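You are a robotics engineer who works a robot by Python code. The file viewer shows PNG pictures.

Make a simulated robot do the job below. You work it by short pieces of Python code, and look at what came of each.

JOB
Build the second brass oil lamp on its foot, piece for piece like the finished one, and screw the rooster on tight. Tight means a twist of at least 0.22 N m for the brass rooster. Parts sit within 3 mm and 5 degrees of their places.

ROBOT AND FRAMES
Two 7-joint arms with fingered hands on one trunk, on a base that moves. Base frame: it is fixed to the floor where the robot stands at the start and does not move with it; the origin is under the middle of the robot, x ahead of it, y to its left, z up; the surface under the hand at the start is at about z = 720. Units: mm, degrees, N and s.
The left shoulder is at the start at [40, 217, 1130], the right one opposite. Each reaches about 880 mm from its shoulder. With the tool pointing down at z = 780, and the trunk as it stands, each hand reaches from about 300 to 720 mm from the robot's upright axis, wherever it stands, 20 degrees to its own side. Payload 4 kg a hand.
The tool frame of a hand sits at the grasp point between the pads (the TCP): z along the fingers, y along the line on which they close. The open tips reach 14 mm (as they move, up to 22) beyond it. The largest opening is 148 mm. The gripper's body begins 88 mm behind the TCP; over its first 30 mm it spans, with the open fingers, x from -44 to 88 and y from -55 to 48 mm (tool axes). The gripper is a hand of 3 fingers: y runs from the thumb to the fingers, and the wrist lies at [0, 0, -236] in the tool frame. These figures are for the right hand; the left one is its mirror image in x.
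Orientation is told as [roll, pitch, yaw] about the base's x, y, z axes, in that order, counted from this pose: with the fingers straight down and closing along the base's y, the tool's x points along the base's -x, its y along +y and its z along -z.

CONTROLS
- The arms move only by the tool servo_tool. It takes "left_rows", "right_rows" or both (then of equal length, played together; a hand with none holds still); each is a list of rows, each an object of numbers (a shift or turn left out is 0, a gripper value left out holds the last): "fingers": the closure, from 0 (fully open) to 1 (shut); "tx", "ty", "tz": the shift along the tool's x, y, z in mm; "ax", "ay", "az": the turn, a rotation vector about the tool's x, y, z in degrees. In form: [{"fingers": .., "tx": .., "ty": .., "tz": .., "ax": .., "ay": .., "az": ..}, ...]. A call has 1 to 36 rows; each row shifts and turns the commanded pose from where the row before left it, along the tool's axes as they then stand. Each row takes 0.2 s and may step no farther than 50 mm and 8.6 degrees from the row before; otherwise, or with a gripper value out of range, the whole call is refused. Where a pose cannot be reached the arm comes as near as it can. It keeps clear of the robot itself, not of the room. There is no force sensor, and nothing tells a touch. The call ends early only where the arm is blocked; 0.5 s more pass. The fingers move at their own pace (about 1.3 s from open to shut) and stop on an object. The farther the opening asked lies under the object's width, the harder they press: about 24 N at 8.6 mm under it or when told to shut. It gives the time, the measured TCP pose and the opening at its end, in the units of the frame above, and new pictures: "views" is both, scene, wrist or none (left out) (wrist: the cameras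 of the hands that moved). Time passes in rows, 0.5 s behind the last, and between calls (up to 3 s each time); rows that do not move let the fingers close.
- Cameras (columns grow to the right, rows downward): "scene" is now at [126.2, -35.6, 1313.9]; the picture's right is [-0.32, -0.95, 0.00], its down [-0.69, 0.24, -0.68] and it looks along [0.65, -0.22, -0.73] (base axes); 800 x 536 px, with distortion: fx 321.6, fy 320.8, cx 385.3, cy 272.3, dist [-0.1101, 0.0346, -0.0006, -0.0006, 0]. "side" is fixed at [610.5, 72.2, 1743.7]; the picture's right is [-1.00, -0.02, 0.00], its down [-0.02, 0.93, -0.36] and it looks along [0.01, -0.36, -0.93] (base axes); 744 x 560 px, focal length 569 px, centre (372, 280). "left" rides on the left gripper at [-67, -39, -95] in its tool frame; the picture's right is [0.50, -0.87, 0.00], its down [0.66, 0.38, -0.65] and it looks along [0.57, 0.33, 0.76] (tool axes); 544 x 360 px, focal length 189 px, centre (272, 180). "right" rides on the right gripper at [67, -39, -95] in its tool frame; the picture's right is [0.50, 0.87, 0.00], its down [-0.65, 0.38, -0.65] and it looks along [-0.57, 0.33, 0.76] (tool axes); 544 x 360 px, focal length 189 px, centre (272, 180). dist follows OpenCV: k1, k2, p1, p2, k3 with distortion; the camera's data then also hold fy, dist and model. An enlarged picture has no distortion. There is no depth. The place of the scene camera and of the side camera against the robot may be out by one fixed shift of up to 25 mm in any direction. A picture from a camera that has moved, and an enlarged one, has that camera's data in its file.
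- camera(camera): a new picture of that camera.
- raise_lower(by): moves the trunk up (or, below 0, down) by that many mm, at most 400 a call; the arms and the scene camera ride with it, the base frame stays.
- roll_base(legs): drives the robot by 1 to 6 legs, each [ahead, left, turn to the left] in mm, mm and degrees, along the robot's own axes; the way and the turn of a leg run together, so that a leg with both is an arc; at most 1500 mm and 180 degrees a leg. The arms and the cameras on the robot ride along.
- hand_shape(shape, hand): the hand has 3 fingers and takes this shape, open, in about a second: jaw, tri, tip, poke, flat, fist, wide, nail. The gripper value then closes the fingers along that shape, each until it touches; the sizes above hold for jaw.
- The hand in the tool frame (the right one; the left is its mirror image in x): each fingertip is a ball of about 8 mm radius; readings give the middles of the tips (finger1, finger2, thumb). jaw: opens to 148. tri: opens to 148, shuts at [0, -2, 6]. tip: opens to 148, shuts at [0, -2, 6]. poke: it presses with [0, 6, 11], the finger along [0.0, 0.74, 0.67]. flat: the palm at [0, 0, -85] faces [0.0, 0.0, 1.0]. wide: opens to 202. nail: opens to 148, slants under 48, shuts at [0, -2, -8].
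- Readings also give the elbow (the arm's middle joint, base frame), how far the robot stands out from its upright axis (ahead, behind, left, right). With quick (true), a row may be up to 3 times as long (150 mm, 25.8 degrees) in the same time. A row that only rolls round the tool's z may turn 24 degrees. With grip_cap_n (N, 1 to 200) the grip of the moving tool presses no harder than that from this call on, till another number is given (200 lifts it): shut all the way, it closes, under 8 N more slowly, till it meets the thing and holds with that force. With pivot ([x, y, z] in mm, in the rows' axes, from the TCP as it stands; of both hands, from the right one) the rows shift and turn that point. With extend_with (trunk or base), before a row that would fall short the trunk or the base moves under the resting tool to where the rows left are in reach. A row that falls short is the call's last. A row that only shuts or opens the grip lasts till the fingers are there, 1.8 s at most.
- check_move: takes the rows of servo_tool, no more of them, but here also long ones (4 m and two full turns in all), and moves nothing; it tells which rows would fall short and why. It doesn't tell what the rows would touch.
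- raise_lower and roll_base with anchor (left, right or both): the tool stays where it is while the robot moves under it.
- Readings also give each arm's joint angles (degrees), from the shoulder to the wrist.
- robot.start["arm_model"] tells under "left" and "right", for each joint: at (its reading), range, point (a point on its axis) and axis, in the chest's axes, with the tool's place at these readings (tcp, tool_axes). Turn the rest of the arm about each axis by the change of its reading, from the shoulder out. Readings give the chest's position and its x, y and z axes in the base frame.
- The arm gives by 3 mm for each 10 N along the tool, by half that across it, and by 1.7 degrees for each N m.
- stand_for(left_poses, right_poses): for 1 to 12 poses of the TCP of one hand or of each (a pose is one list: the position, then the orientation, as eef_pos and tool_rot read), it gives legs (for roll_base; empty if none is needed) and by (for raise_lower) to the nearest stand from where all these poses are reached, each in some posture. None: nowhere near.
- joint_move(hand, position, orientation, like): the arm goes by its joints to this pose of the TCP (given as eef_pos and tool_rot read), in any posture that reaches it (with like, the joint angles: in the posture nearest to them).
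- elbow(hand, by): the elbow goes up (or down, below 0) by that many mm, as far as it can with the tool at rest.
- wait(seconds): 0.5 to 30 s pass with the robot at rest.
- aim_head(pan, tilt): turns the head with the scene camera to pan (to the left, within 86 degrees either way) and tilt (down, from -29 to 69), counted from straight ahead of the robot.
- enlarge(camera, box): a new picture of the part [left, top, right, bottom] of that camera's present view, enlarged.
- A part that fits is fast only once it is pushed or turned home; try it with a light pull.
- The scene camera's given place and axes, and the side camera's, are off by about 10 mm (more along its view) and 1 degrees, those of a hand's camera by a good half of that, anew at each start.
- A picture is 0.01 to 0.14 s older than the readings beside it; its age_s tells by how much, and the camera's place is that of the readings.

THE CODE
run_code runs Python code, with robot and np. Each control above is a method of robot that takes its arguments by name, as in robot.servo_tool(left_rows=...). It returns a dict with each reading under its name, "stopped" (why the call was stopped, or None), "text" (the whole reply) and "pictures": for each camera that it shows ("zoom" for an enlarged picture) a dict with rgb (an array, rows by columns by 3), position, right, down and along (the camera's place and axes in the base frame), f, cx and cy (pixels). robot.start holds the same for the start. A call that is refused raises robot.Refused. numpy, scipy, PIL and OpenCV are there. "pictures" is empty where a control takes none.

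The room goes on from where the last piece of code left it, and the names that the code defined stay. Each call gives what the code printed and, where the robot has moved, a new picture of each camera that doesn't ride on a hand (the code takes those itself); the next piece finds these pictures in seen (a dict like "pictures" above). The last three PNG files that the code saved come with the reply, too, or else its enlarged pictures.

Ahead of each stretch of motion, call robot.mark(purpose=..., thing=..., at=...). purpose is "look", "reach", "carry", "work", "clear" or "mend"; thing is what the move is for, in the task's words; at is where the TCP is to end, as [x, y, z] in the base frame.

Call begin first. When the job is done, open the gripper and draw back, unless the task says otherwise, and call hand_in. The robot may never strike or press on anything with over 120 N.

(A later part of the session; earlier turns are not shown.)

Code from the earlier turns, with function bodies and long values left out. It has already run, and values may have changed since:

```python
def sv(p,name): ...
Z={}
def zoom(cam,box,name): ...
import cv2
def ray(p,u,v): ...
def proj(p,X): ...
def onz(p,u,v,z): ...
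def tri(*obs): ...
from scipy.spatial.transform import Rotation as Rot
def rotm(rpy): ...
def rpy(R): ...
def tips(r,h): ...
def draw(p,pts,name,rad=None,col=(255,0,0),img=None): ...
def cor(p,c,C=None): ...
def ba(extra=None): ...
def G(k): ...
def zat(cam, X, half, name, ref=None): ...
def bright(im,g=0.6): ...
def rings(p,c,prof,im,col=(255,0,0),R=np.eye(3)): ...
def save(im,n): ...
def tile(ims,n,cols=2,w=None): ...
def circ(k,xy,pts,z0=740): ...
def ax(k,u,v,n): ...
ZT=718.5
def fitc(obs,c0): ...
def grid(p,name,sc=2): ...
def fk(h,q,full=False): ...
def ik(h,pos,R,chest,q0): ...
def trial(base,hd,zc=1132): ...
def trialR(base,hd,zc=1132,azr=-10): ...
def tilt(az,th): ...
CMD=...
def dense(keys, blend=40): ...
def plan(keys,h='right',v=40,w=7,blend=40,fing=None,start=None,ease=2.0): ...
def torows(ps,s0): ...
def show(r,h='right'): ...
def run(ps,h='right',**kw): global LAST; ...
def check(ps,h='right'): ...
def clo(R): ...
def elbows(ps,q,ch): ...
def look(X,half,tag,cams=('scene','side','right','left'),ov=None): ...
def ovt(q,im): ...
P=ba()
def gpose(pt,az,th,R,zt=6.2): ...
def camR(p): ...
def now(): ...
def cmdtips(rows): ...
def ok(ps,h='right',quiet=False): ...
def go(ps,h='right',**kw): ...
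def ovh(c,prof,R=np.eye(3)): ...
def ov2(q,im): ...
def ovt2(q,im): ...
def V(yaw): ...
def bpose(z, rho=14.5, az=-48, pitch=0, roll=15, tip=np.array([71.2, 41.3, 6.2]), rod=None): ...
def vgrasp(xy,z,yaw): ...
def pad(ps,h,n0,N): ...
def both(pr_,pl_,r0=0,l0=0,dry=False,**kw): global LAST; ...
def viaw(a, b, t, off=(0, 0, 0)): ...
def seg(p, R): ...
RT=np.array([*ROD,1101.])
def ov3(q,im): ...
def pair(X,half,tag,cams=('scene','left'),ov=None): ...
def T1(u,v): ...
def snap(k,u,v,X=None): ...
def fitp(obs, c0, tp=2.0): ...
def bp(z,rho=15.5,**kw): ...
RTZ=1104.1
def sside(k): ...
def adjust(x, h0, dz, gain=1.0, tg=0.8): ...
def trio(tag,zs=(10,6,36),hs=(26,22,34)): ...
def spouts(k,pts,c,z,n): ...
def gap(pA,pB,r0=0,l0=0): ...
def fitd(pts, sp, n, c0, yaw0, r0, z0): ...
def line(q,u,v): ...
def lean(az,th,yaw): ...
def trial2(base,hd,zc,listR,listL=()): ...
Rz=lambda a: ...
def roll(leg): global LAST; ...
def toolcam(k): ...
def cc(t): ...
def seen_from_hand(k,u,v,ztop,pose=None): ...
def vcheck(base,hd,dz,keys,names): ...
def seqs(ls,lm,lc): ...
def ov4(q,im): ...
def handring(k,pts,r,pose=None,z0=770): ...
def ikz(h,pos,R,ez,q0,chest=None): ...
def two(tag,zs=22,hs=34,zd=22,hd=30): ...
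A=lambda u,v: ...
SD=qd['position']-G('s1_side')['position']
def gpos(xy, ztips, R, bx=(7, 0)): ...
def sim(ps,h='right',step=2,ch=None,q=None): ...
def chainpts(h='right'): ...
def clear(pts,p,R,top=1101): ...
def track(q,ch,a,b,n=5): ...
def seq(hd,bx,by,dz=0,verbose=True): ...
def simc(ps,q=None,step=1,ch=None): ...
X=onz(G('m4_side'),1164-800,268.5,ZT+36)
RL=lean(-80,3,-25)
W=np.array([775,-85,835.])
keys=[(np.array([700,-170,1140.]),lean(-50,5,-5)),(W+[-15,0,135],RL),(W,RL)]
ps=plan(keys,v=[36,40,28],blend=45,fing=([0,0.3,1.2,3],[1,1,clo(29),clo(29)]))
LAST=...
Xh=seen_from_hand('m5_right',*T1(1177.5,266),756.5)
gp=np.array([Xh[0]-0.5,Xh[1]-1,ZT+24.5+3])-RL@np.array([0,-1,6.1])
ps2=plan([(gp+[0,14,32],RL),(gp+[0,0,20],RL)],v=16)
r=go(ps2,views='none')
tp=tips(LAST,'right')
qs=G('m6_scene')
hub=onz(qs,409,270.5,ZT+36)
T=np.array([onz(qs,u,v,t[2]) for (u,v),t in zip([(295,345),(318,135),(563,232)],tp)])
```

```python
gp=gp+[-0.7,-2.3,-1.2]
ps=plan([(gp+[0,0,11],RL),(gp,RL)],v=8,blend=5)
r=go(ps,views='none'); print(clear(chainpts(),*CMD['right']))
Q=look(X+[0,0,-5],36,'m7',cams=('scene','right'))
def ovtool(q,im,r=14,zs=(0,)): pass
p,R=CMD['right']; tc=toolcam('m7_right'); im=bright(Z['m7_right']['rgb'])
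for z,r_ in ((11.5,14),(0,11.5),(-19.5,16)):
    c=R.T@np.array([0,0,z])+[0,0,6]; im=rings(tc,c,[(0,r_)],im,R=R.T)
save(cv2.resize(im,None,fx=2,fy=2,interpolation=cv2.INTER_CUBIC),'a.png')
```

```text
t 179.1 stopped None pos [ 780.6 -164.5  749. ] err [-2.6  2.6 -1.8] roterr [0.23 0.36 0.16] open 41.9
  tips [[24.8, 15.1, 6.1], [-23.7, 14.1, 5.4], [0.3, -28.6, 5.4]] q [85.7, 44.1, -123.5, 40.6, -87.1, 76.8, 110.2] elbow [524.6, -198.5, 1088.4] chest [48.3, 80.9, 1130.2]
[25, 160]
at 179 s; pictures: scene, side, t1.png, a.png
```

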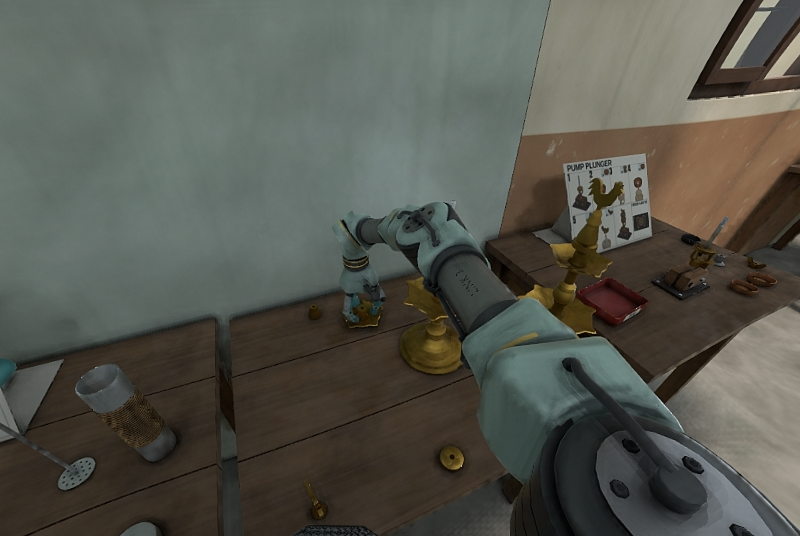

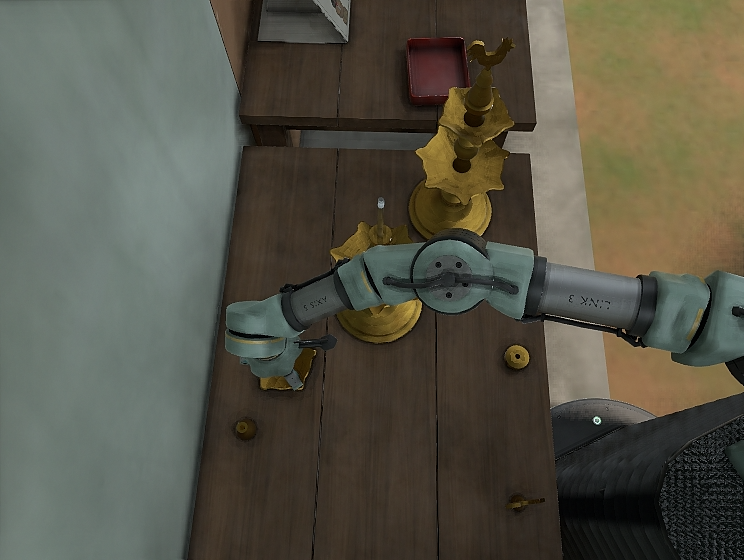

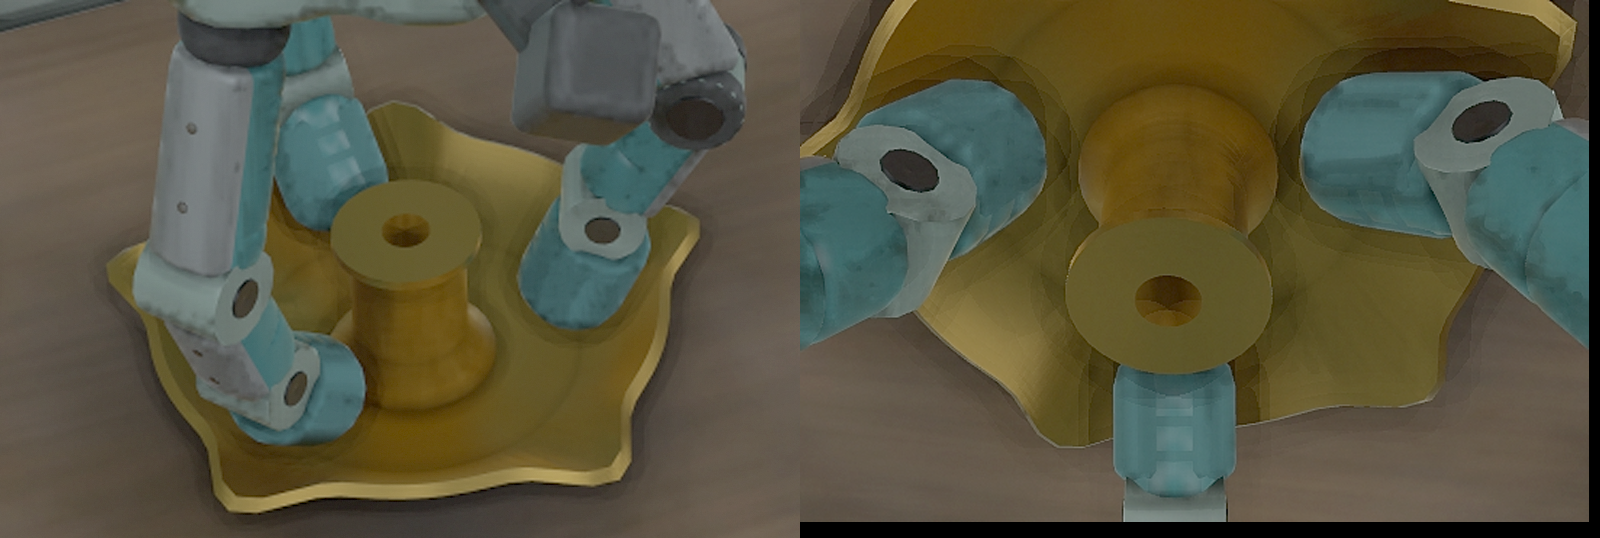

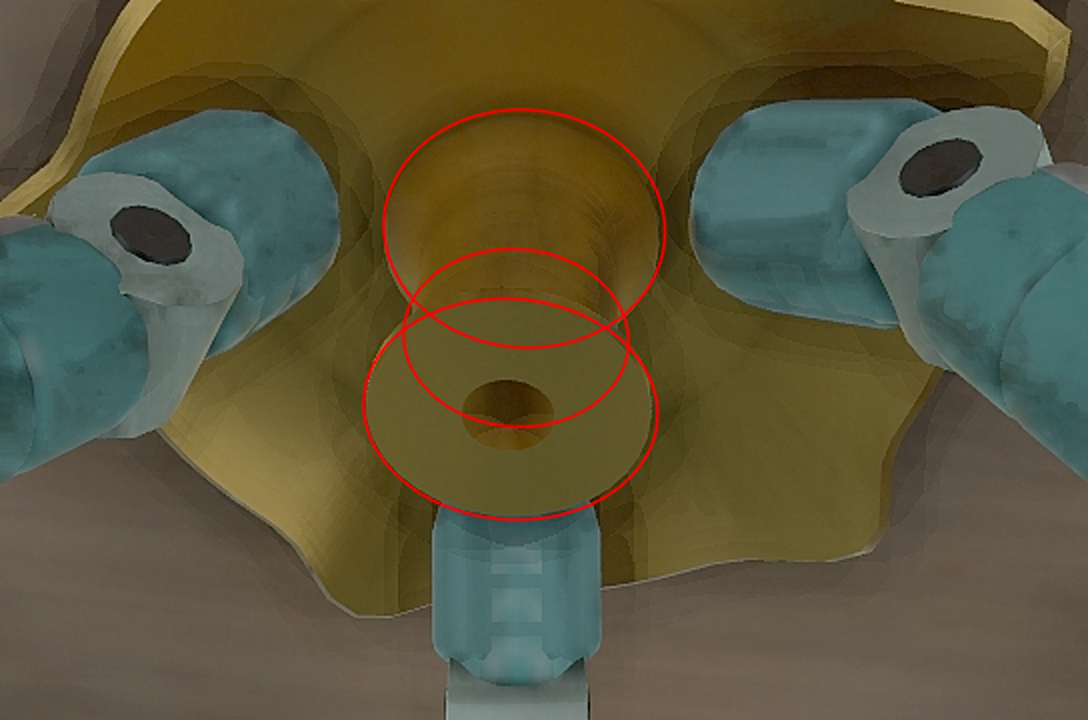

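```python
r=go([(gp,RL,clo(15.3)),(gp,RL,None),(gp,RL,None)],views='none')
T=np.array(r['right_fingertips']); print(np.linalg.norm(T[:,:2],axis=1).round(1))
Q=look(X+[0,0,-5],36,'m8',cams=('scene','right'))
```

```text
t 181.4 stopped None pos [ 782.9 -166.2  748. ] err [-0.3  0.9 -2.8] roterr [0.23 0.36 0.16] open 20.3
  tips [[14.9, 9.0, 4.6], [-12.3, 8.0, 4.1], [1.0, -16.3, 5.5]] q [85.5, 43.9, -123.5, 39.9, -87.0, 76.9, 109.7] elbow [522.0, -198.6, 1087.1] chest [48.7, 80.7, 1130.2]
[17.4 14.7 16.3]
at 181 s; pictures: scene, side, t1.png
```

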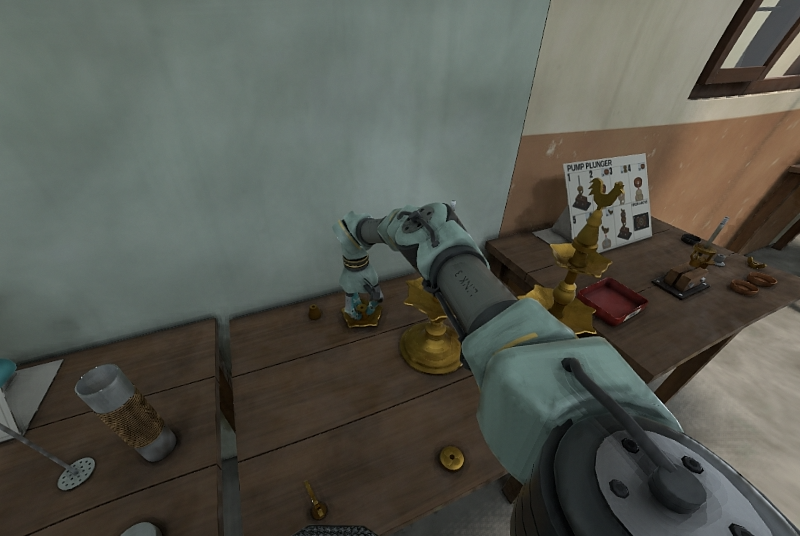

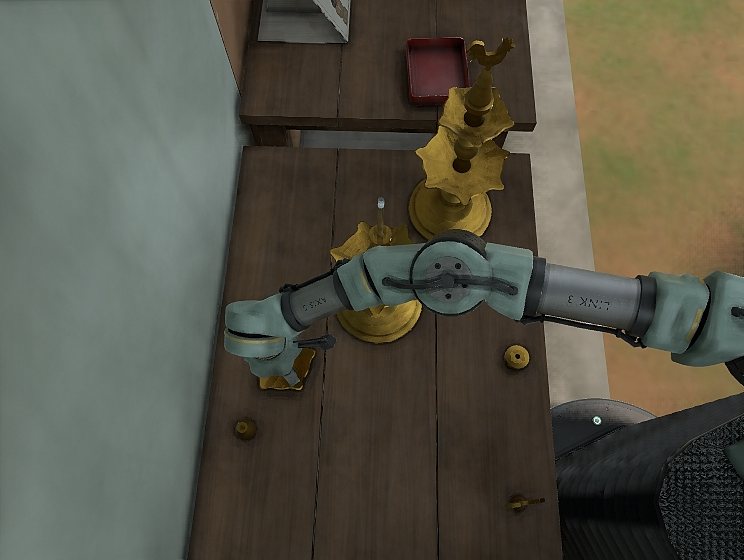

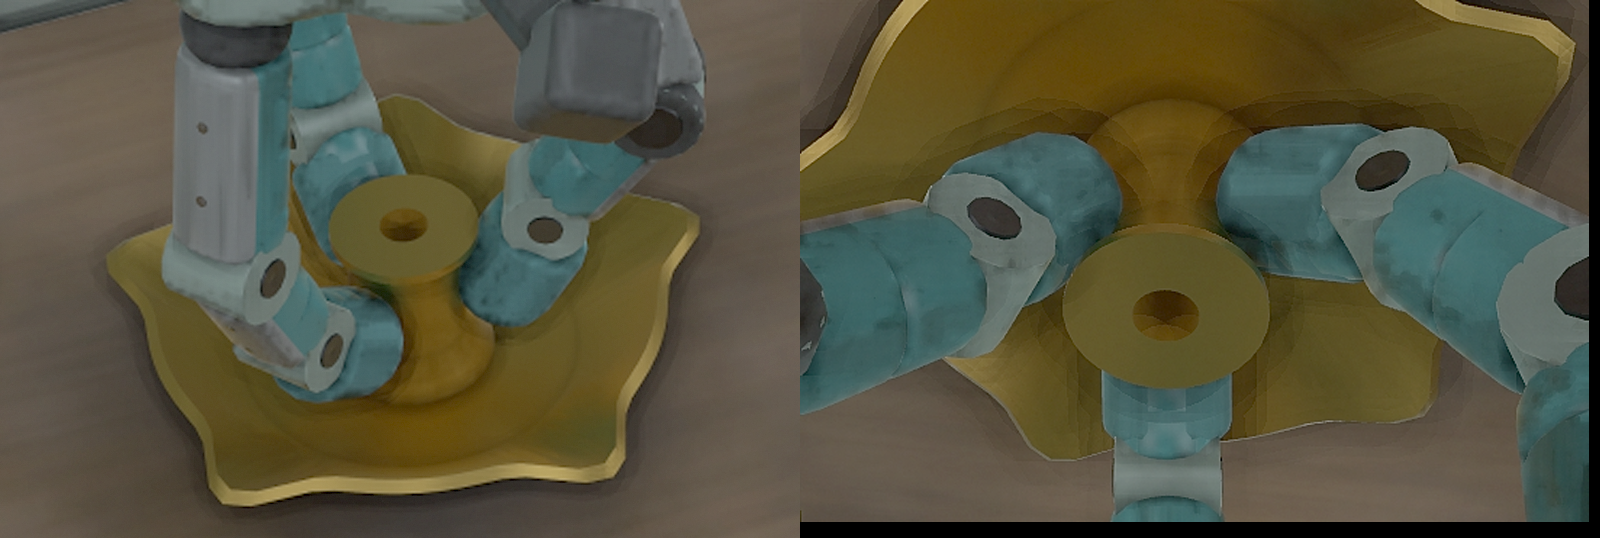

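```python
Rs=Rz(34.5)@RL; tgt=np.array([RT[0]+4.5,RT[1]+1.0,RTZ+13+31.5])
W=np.array([776,-125,800.])
ps=plan([(gp+[-1,8,20],RL),(W,RL)],v=[8,16],blend=20); simc(ps)
robot.mark(purpose='carry',thing='small brass dish',at=[float(v) for v in tgt.round(0)])
r=go(ps,views='none'); T=np.array(r['right_fingertips']); print(np.linalg.norm(T[:,:2],axis=1).round(1))
Q=look(W+[0,0,-8],50,'m9',cams=('scene','right'))
```

```text
rod [28 27 27 28 31 35 38 40 40] 
old 164 err 0 q [  94.   44. -126.   50.  -91.   81.  118.] elb [ 525. -197. 1131.]
t 183.5 stopped None pos [ 774.1 -122.9  798.3] err [-1.9  2.1 -1.7] roterr [0.19 0.27 0.16] open 20.0
  tips [[14.6, 8.6, 5.9], [-12.9, 7.3, 4.6], [1.0, -16.3, 5.5]] q [94.4, 44.9, -125.8, 52.0, -91.6, 80.2, 118.9] elbow [524.4, -202.2, 1131.7] chest [48.7, 80.8, 1130.2]
[16.9 14.8 16.3]
at 184 s; pictures: scene, side, t1.png
```

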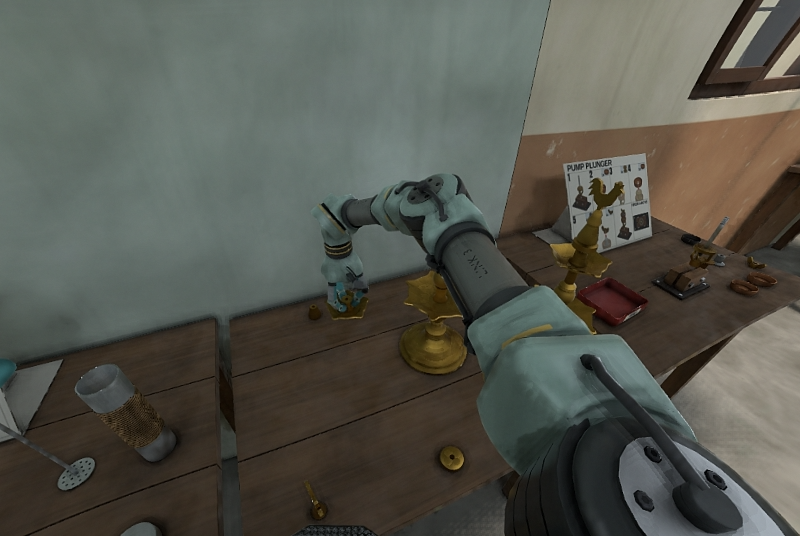

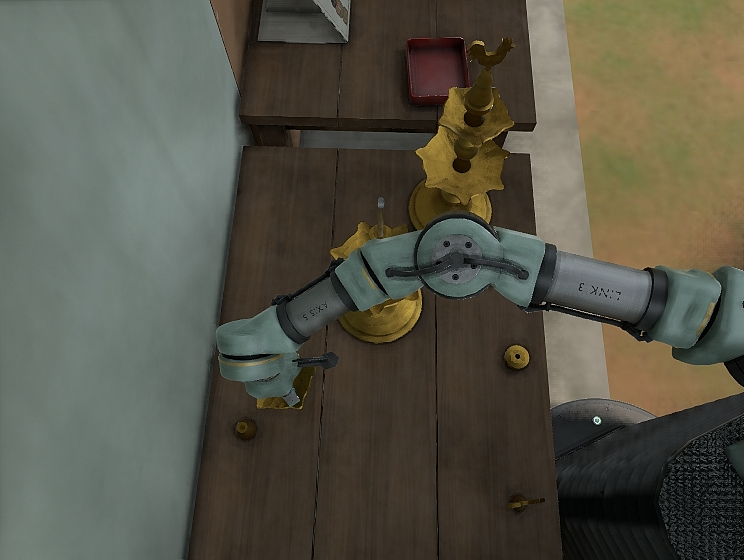

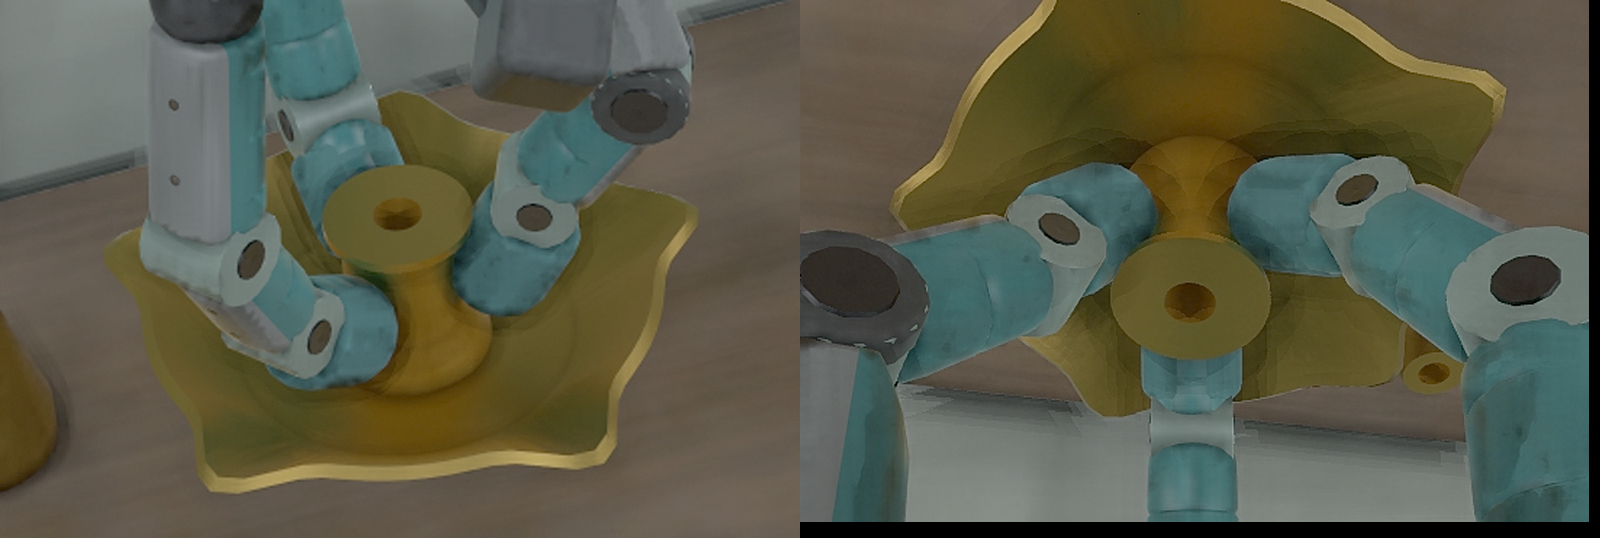

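```python
Rs=Rz(34.5)@lean(-80,0.7,-25)
keys=[(np.array([768,-108,870.]),RL),(np.array([755,-110,1000.]),Rz(6)@RL),(np.array([700,-170,1160.]),Rz(20)@RL),(tgt+[14,18,20],Rs),(tgt,Rs)]
ps=plan(keys,v=[24,34,36,30,13],blend=35); simc(ps)
r=go(ps,views='none')
Q=look(RT+[0,0,22],56,'m10',cams=('scene','side'))
```

```text
rod [ 40  42  48  56  70  87 106 125 144 163 184 203 218 223 225 226 225 221
 216 214 214] 
old 75 err 0 q [ 163.   66. -144.   77. -128.  143.   50.] elb [ 373. -368. 1276.]
t 188.7 stopped None pos [ 617.  -285.8 1146.3] err [-1.1 -2.1 -2.3] roterr [0.35 0.16 0.5 ] open 20.3
  tips [[14.6, 8.6, 5.9], [-12.4, 7.3, 4.7], [1.0, -16.3, 5.5]] q [159.5, 69.5, -136.7, 77.9, -136.8, 150.6, 44.7] elbow [377.7, -374.9, 1260.9] chest [47.7, 80.6, 1132.6]
at 189 s; pictures: scene, side, t1.png
```

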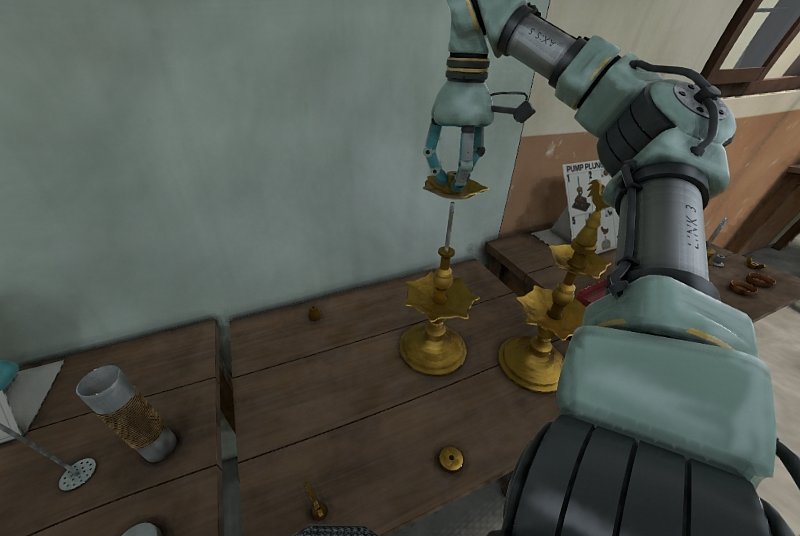

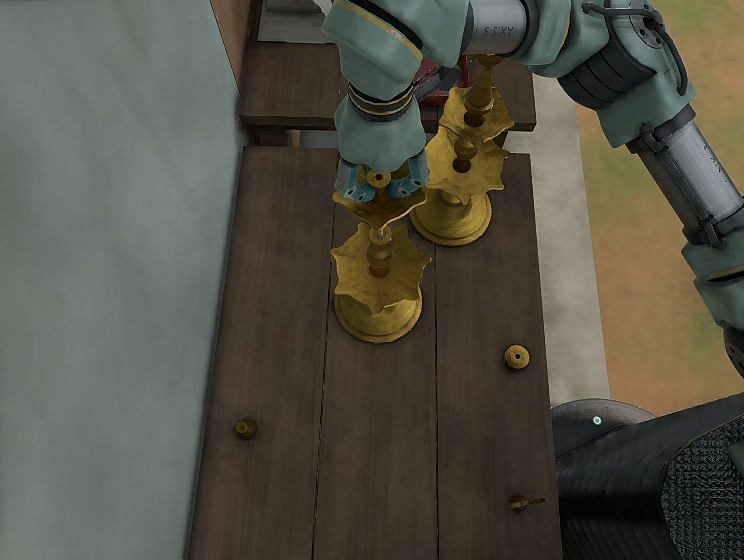

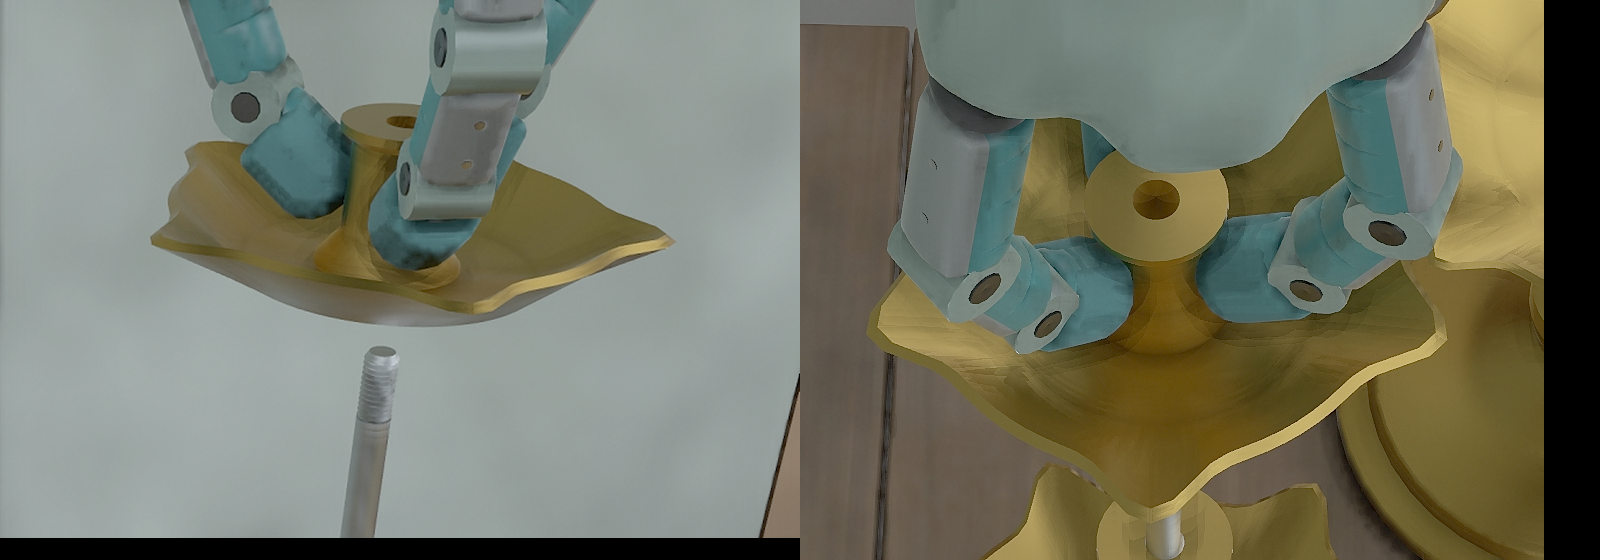

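```python
qs=snap('m10_scene',381.5,352); qd=sside('m10_side')
x=fitd([(qd,357,199.5,36),(qs,407.5,122,36)],[(qs,151,242),(qs,476,311),(qs,675,242),(qs,190,146),(qd,69,330),(qd,357,518),(qd,646,332)],5,RT+[0,0,13],17.8,59,22)
Rm=Rot.from_rotvec(np.radians([x[3],x[4],0])).as_matrix()
a=np.radians(x[5]+72*np.arange(5)); S_=x[:3]+np.stack([x[6]*np.cos(a),x[6]*np.sin(a),x[7]+0*a],1)@Rm.T
ims=[draw(q,S_,None,img=rings(q,RT,[(0,3),(-16.5,4),(-90,4),(-98.5,16)],rings(q,x[:3],[(36,14),(36,4.5),(5,16),(0,5.5),(0,28)],bright(q['rgb']),R=Rm),col=(0,0,255))) for q in (qs,qd)]
tile(ims,'t1.png')
```

```text
bottom - rod tip [ 1.93  0.73 14.87] tilt [2.72 2.02] yaw,r,z [17.7 59.2 16.5] res [-0.2  0.2  0.5 -0.   1.  -0.3  0.1 -0.   0.2 -0.4  0.2 -0.5  0.3  1.3
 -0.8  0.4  0.1  0.9]
at 189 s; pictures: t1.png
```

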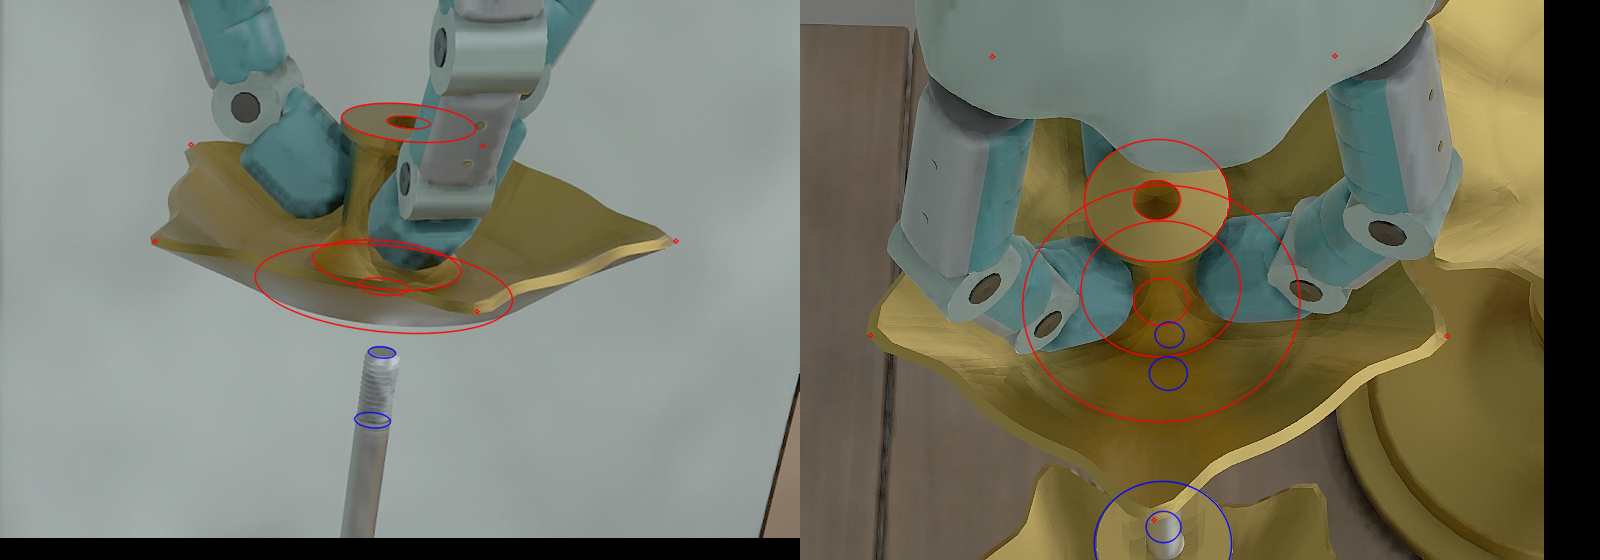

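```python
p1,R1=adjust(x,30,-9.5,gain=1.0,tg=0.9)
r=go(plan([(p1,R1)],v=5,w=1.6),views='none')
Q=look(RT+[0,0,14],56,'m11',cams=('scene','side'))
```

```text
t 189.9 stopped None pos [ 616.  -285.6 1136.4] err [ 0.8 -2.4 -2.7] roterr [0.65 0.3  0.37] open 20.3
  tips [[14.6, 8.6, 5.9], [-12.4, 7.3, 4.7], [1.0, -16.3, 5.5]] q [159.8, 71.5, -135.8, 83.0, -139.0, 149.6, 48.5] elbow [373.4, -378.7, 1253.0] chest [47.7, 80.6, 1132.6]
at 190 s; pictures: scene, side, t1.png
```

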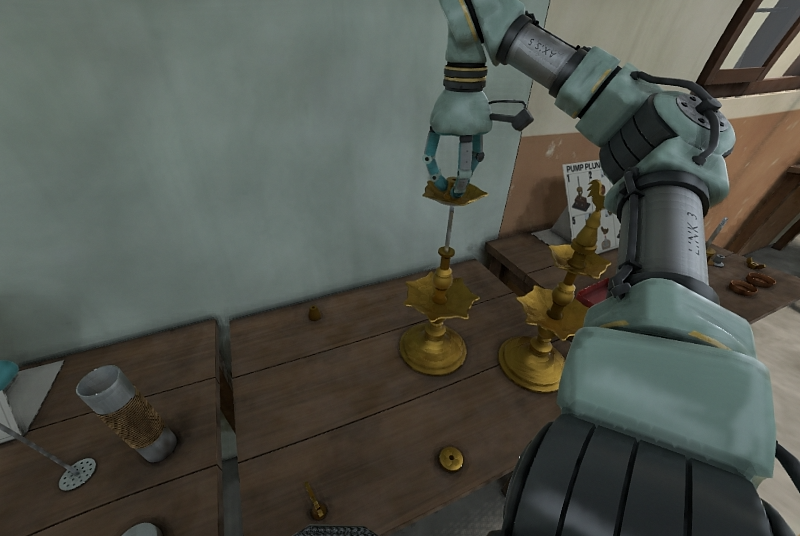

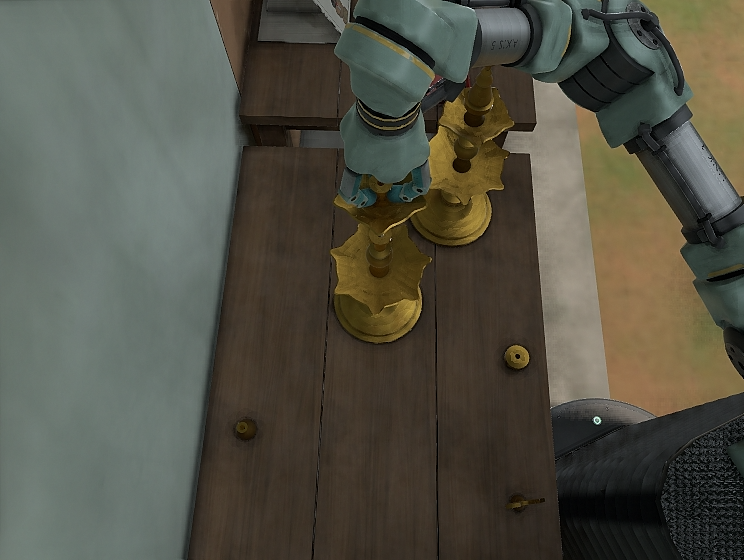

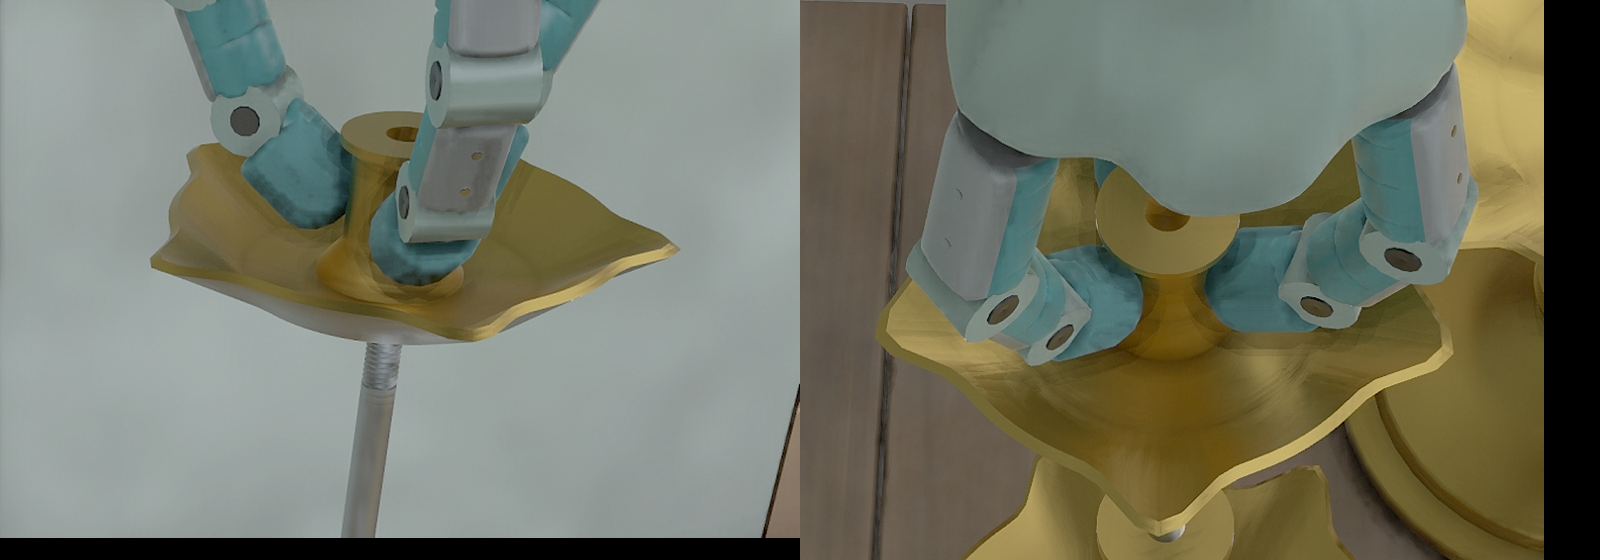

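```python
SS=qs['position']-G('m10_scene')['position']
def sscene(k):
    q=dict(G(k)); q['position']=q['position']+SS; return q
qs=sscene('m11_scene'); qd=sside('m11_side')
x=fitd([(qd,367.5,211,36),(qs,407.5,134,36)],[(qs,151,262),(qs,478,338),(qs,679,251),(qs,187,152),(qd,77,333),(qd,365,535),(qd,652,346)],5,RT+[0,0,5],17.8,59,17)
Rm=Rot.from_rotvec(np.radians([x[3],x[4],0])).as_matrix()
ims=[rings(q,RT,[(0,3),(-16.5,4),(-45,4),(-98.5,16)],rings(q,x[:3],[(36,14),(36,4.5),(5,16),(0,5.5)],bright(q['rgb']),R=Rm),col=(0,0,255)) for q in (qs,qd)]
tile(ims,'t1.png')
```

```text
bottom - rod tip [0.82 0.81 5.05] tilt [0.9  0.55] yaw,r,z [17.9 59.5 16.4] res [-0.2 -0.2  0.2  0.2  0.4  0.3 -0.4 -0.1  0.1 -0.3  0.8 -1.1  0.1  2.1
 -0.6 -0.5  0.6  0.7]
at 190 s; pictures: t1.png
```

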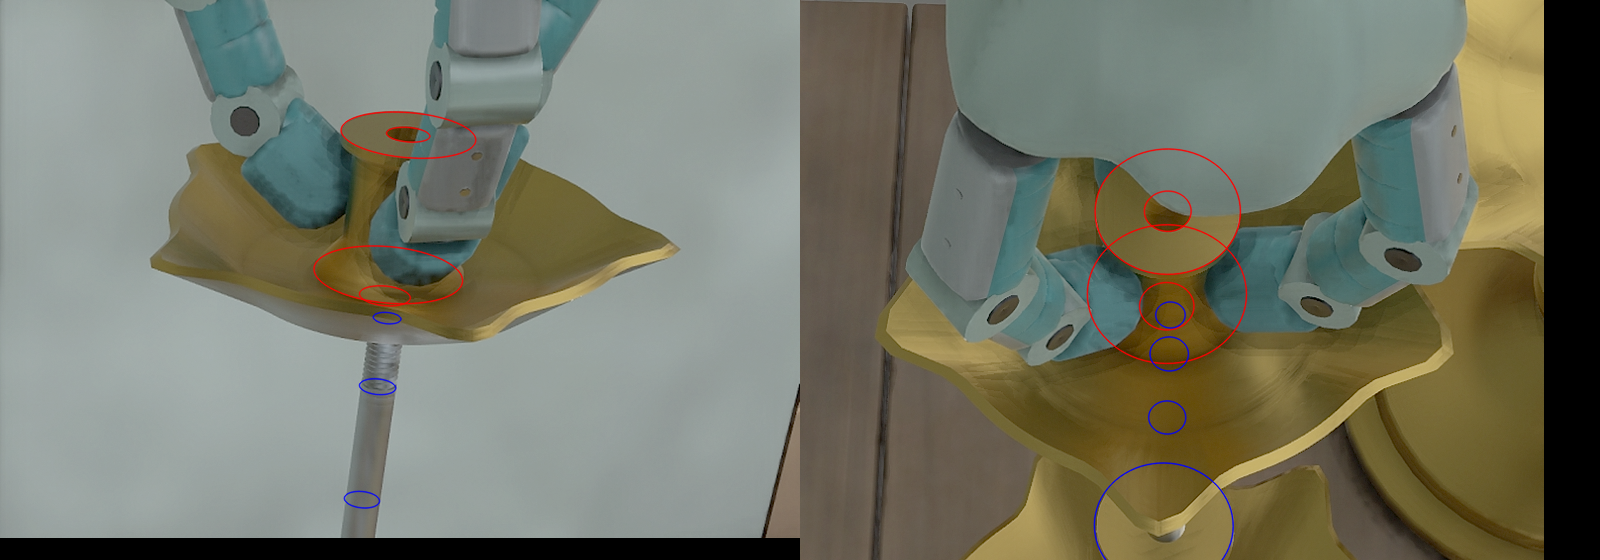

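```python
p2,R2=adjust(x,30,-2.5,gain=0.9,tg=0.8)
zs=CMD['right'][0][2]-(x[2]-1002.5); print(zs)
robot.mark(purpose='carry',thing='small brass dish',at=[float(p2[0].round(0)),float(p2[1].round(0)),float(round(zs))])
ps=plan([(p2,R2),(p2-[0,0,12],R2),(p2-[0,0,45],R2)],v=[2.5,3,8],w=2,blend=2)
r=go(ps,views='none')
simc([(np.array([p2[0],p2[1],z]),R2,None) for z in (1070,1050,zs)])
Q=look(RT+[0,0,-25],56,'m12',cams=('scene','side'))
```

```text
1035.5092601434774
t 192.7 stopped None pos [ 614.2 -285.2 1088.8] err [-0.1 -1.7 -2.8] roterr [0.37 0.06 0.43] open 20.3
  tips [[14.8, 8.1, 5.0], [-14.2, 7.0, 4.5], [1.0, -16.3, 5.5]] q [153.2, 78.0, -129.3, 90.4, -142.3, 147.2, 54.0] elbow [378.0, -392.4, 1210.0] chest [47.8, 80.5, 1132.1]
rod [142 125 110 110] 
old 15 err 0 q [ 145.   82. -127.   95. -138.  137.   64.] elb [ 373. -401. 1183.]
at 193 s; pictures: scene, side, t1.png
```

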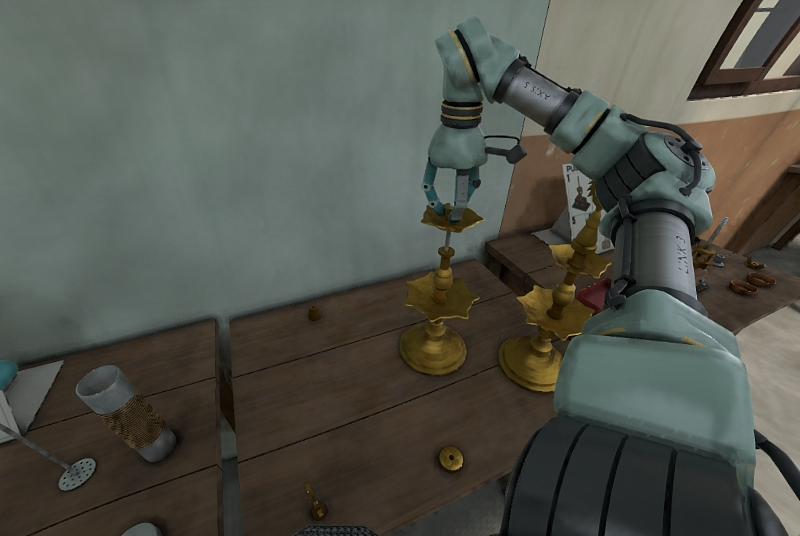

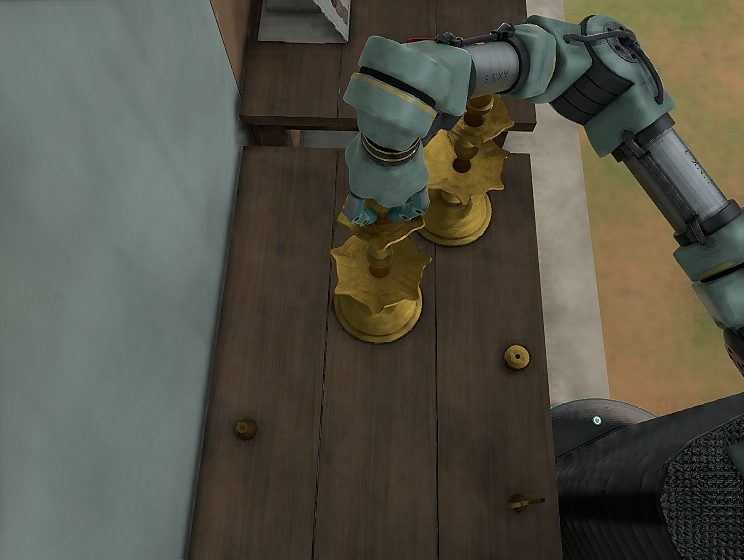

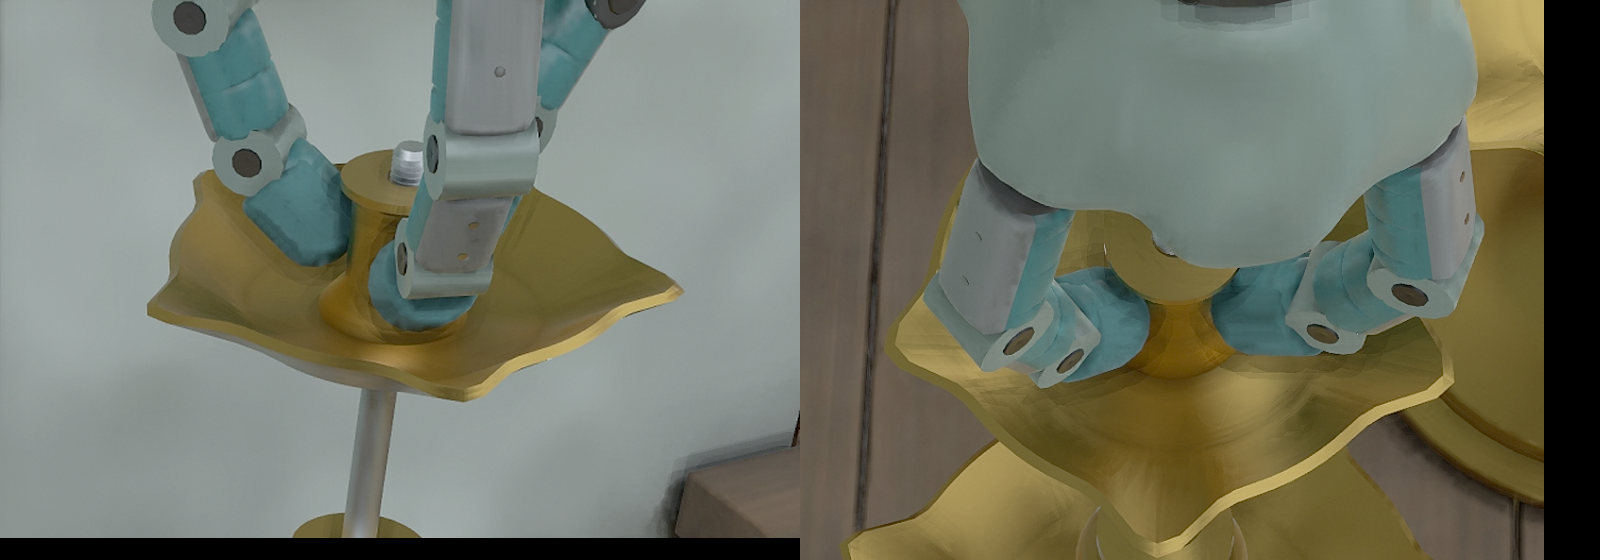

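```python
p,R=CMD['right']; pe=np.array([p[0]+0.3,p[1],zs-0.3])
r=go(plan([(pe+[0,0,6],R),(pe,R)],v=[11,3],blend=1),views='none')
if r and not r['stopped']:
    robot.mark(purpose='clear',thing='small brass dish',at=[float(v) for v in pe.round(0)])
    r=go([(pe,R,clo(28))],views='none')
print(clear(chainpts(),*CMD['right']))
Q=look(np.array([*RT[:2],1020]),75,'m13',cams=('scene','side'),ov=lambda q,im:rings(dict(q,position=q['position']+(SS if q['f']>0 and q['position'][2]<1500 else SD)),[*RT[:2],1002.5],[(36,14),(5,16)],im))
```

```text
t 195.1 stopped None pos [ 614.9 -284.9 1033.9] err [ 0.3 -1.4 -1.3] roterr [0.45 0.18 0.34] open 20.3
  tips [[14.8, 8.1, 5.0], [-14.2, 7.0, 4.5], [1.0, -16.3, 5.5]] q [145.1, 83.1, -125.7, 95.5, -139.2, 138.2, 62.5] elbow [374.6, -404.5, 1174.6] chest [47.8, 80.4, 1132.1]
t 196.2 stopped None pos [ 614.6 -284.5 1034. ] err [ 0.  -1.  -1.2] roterr [0.45 0.18 0.34] open 41.0
  tips [[22.6, 12.8, 6.7], [-23.4, 13.0, 5.5], [0.2, -28.6, 5.5]] q [145.0, 83.1, -125.7, 95.5, -139.1, 138.1, 62.6] elbow [374.6, -404.5, 1174.6] chest [47.4, 80.7, 1132.1]
[107, 11]
at 196 s; pictures: scene, side, t1.png
```

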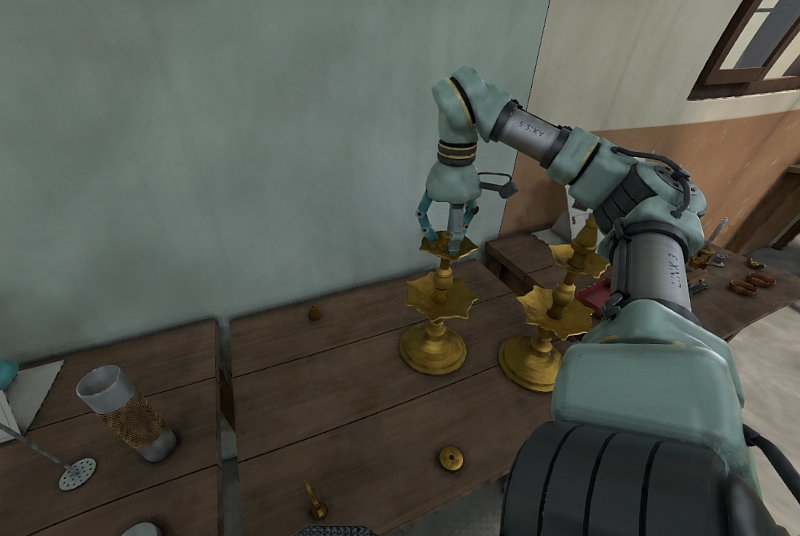

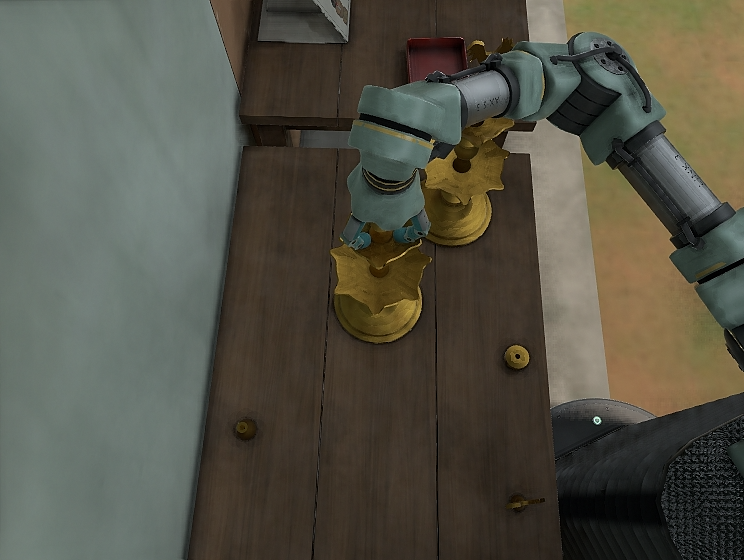

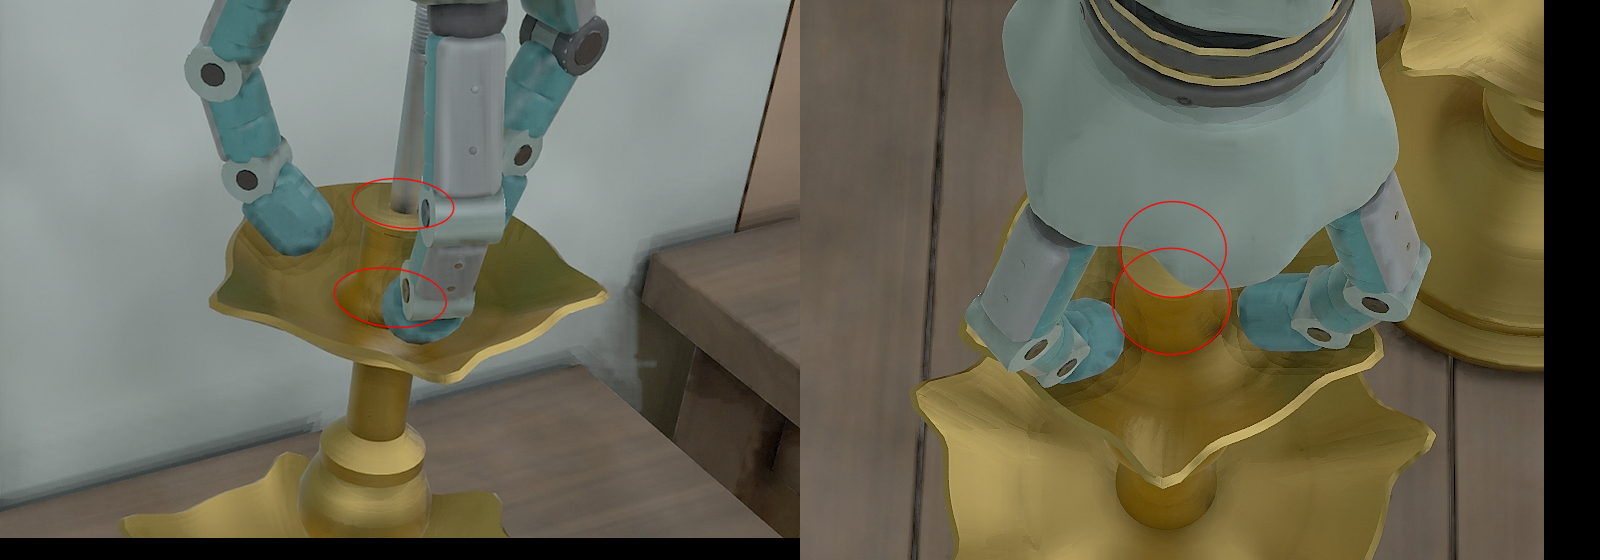

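```python
def lift(by):
    global LAST
    z0=LAST['chest position'][2]; t0=np.array(LAST['trunk travel left (down, up)']); r=robot.raise_lower(by=by); LAST=r
    d=t0[1]-r['trunk travel left (down, up)'][1]; print('trunk',d,r['chest position'][2]-z0,r['stopped'])
    for h in CMD: CMD[h]=[CMD[h][0]+[0,0,by if abs(d-by)<3 else d],CMD[h][1]]
    show(r); return r
robot.mark(purpose='clear',thing='small brass dish',at=[615,-284,1145])
r=lift(110)
p,R=CMD['right']
for yaw in (10,-10,-30,-50):
    g=gpos(P['disc'],ZT+9.5,V(yaw),(1,0))
    keys=[(np.array([490,-190,1130.]),V((10+yaw)/2)),(g+[25,0,130],V(yaw)),(g+[0,0,22],V(yaw))]
    ps=plan(keys,v=[36,40,24],blend=50); print(yaw,len(ps),ok(ps+[(g,V(yaw),None)])); simc(ps+[(g,V(yaw),None)],step=3)
```

```text
trunk 110.0 110.0 None
t 198.2 stopped None pos [ 615.  -283.9 1142.3] err [ 0.4 -0.4 -2.9] roterr [0.32 0.36 0.33] open 40.9
  tips [[23.0, 14.7, 6.2], [-24.2, 14.2, 5.4], [0.2, -28.6, 5.5]] q [146.4, 83.0, -127.5, 95.6, -138.4, 137.4, 63.2] elbow [369.7, -406.8, 1287.7] chest [48.7, 81.2, 1242.1]
right hand would fall short: row 11 (row 11: joint 4 at its end (1 is at the shoulder); short by 40.0 mm and 0.0 degrees; another posture of the arm reaches the last pose; with extend_with the robot looks for a place from which the rows are in reach)
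10 18 False
rod [217 224 201 156 177 154 134 134] 
old 16 err 11 q [   9.   77.  -67.  128. -161.   69.  148.] elb [ 344. -406. 1135.]
right hand would fall short: row 11 (row 11: joint 4 at its end (1 is at the shoulder); short by 30.0 mm and 1.0 degrees; another posture of the arm reaches the last pose; with extend_with the robot looks for a place from which the rows are in reach)
-10 18 False
rod [217 224 201 156 177 154 134 134] 
old 31 err 11 q [   9.   77.  -67.  128. -161.   69.  168.] elb [ 344. -406. 1135.]
right hand would fall short: row 11, 14, 15, 16, 17, 18, 19 (row 11: joint 4 at its end (1 is at the shoulder); short by 30.0 mm and 2.0 degrees; another posture of the arm reaches the last pose; with extend_with the robot looks for a place from which the rows are in reach)
-30 18 False
rod [217 224 201 156 170 138 129 129] 
old 45 err 60 q [ -23.   68.  -25.  128. -161.   81.  169.] elb [ 282. -418. 1095.]
right hand would fall short: row 11, 12, 13, 14, 15, 16, 17, 18, 19 (row 11: joint 4, 7 at its end (1 is at the shoulder); short by 30.0 mm and 3.0 degrees; another posture of the arm reaches the last pose; with extend_with the robot looks for a place from which the rows are in reach)
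-50 18 False
rod [217 224 203 156 169 167 118 118] 
old 45 err 85 q [ -33.   57.   -5.  126. -161.   91.  169.] elb [ 224. -412. 1056.]
at 198 s; pictures: scene, side
```

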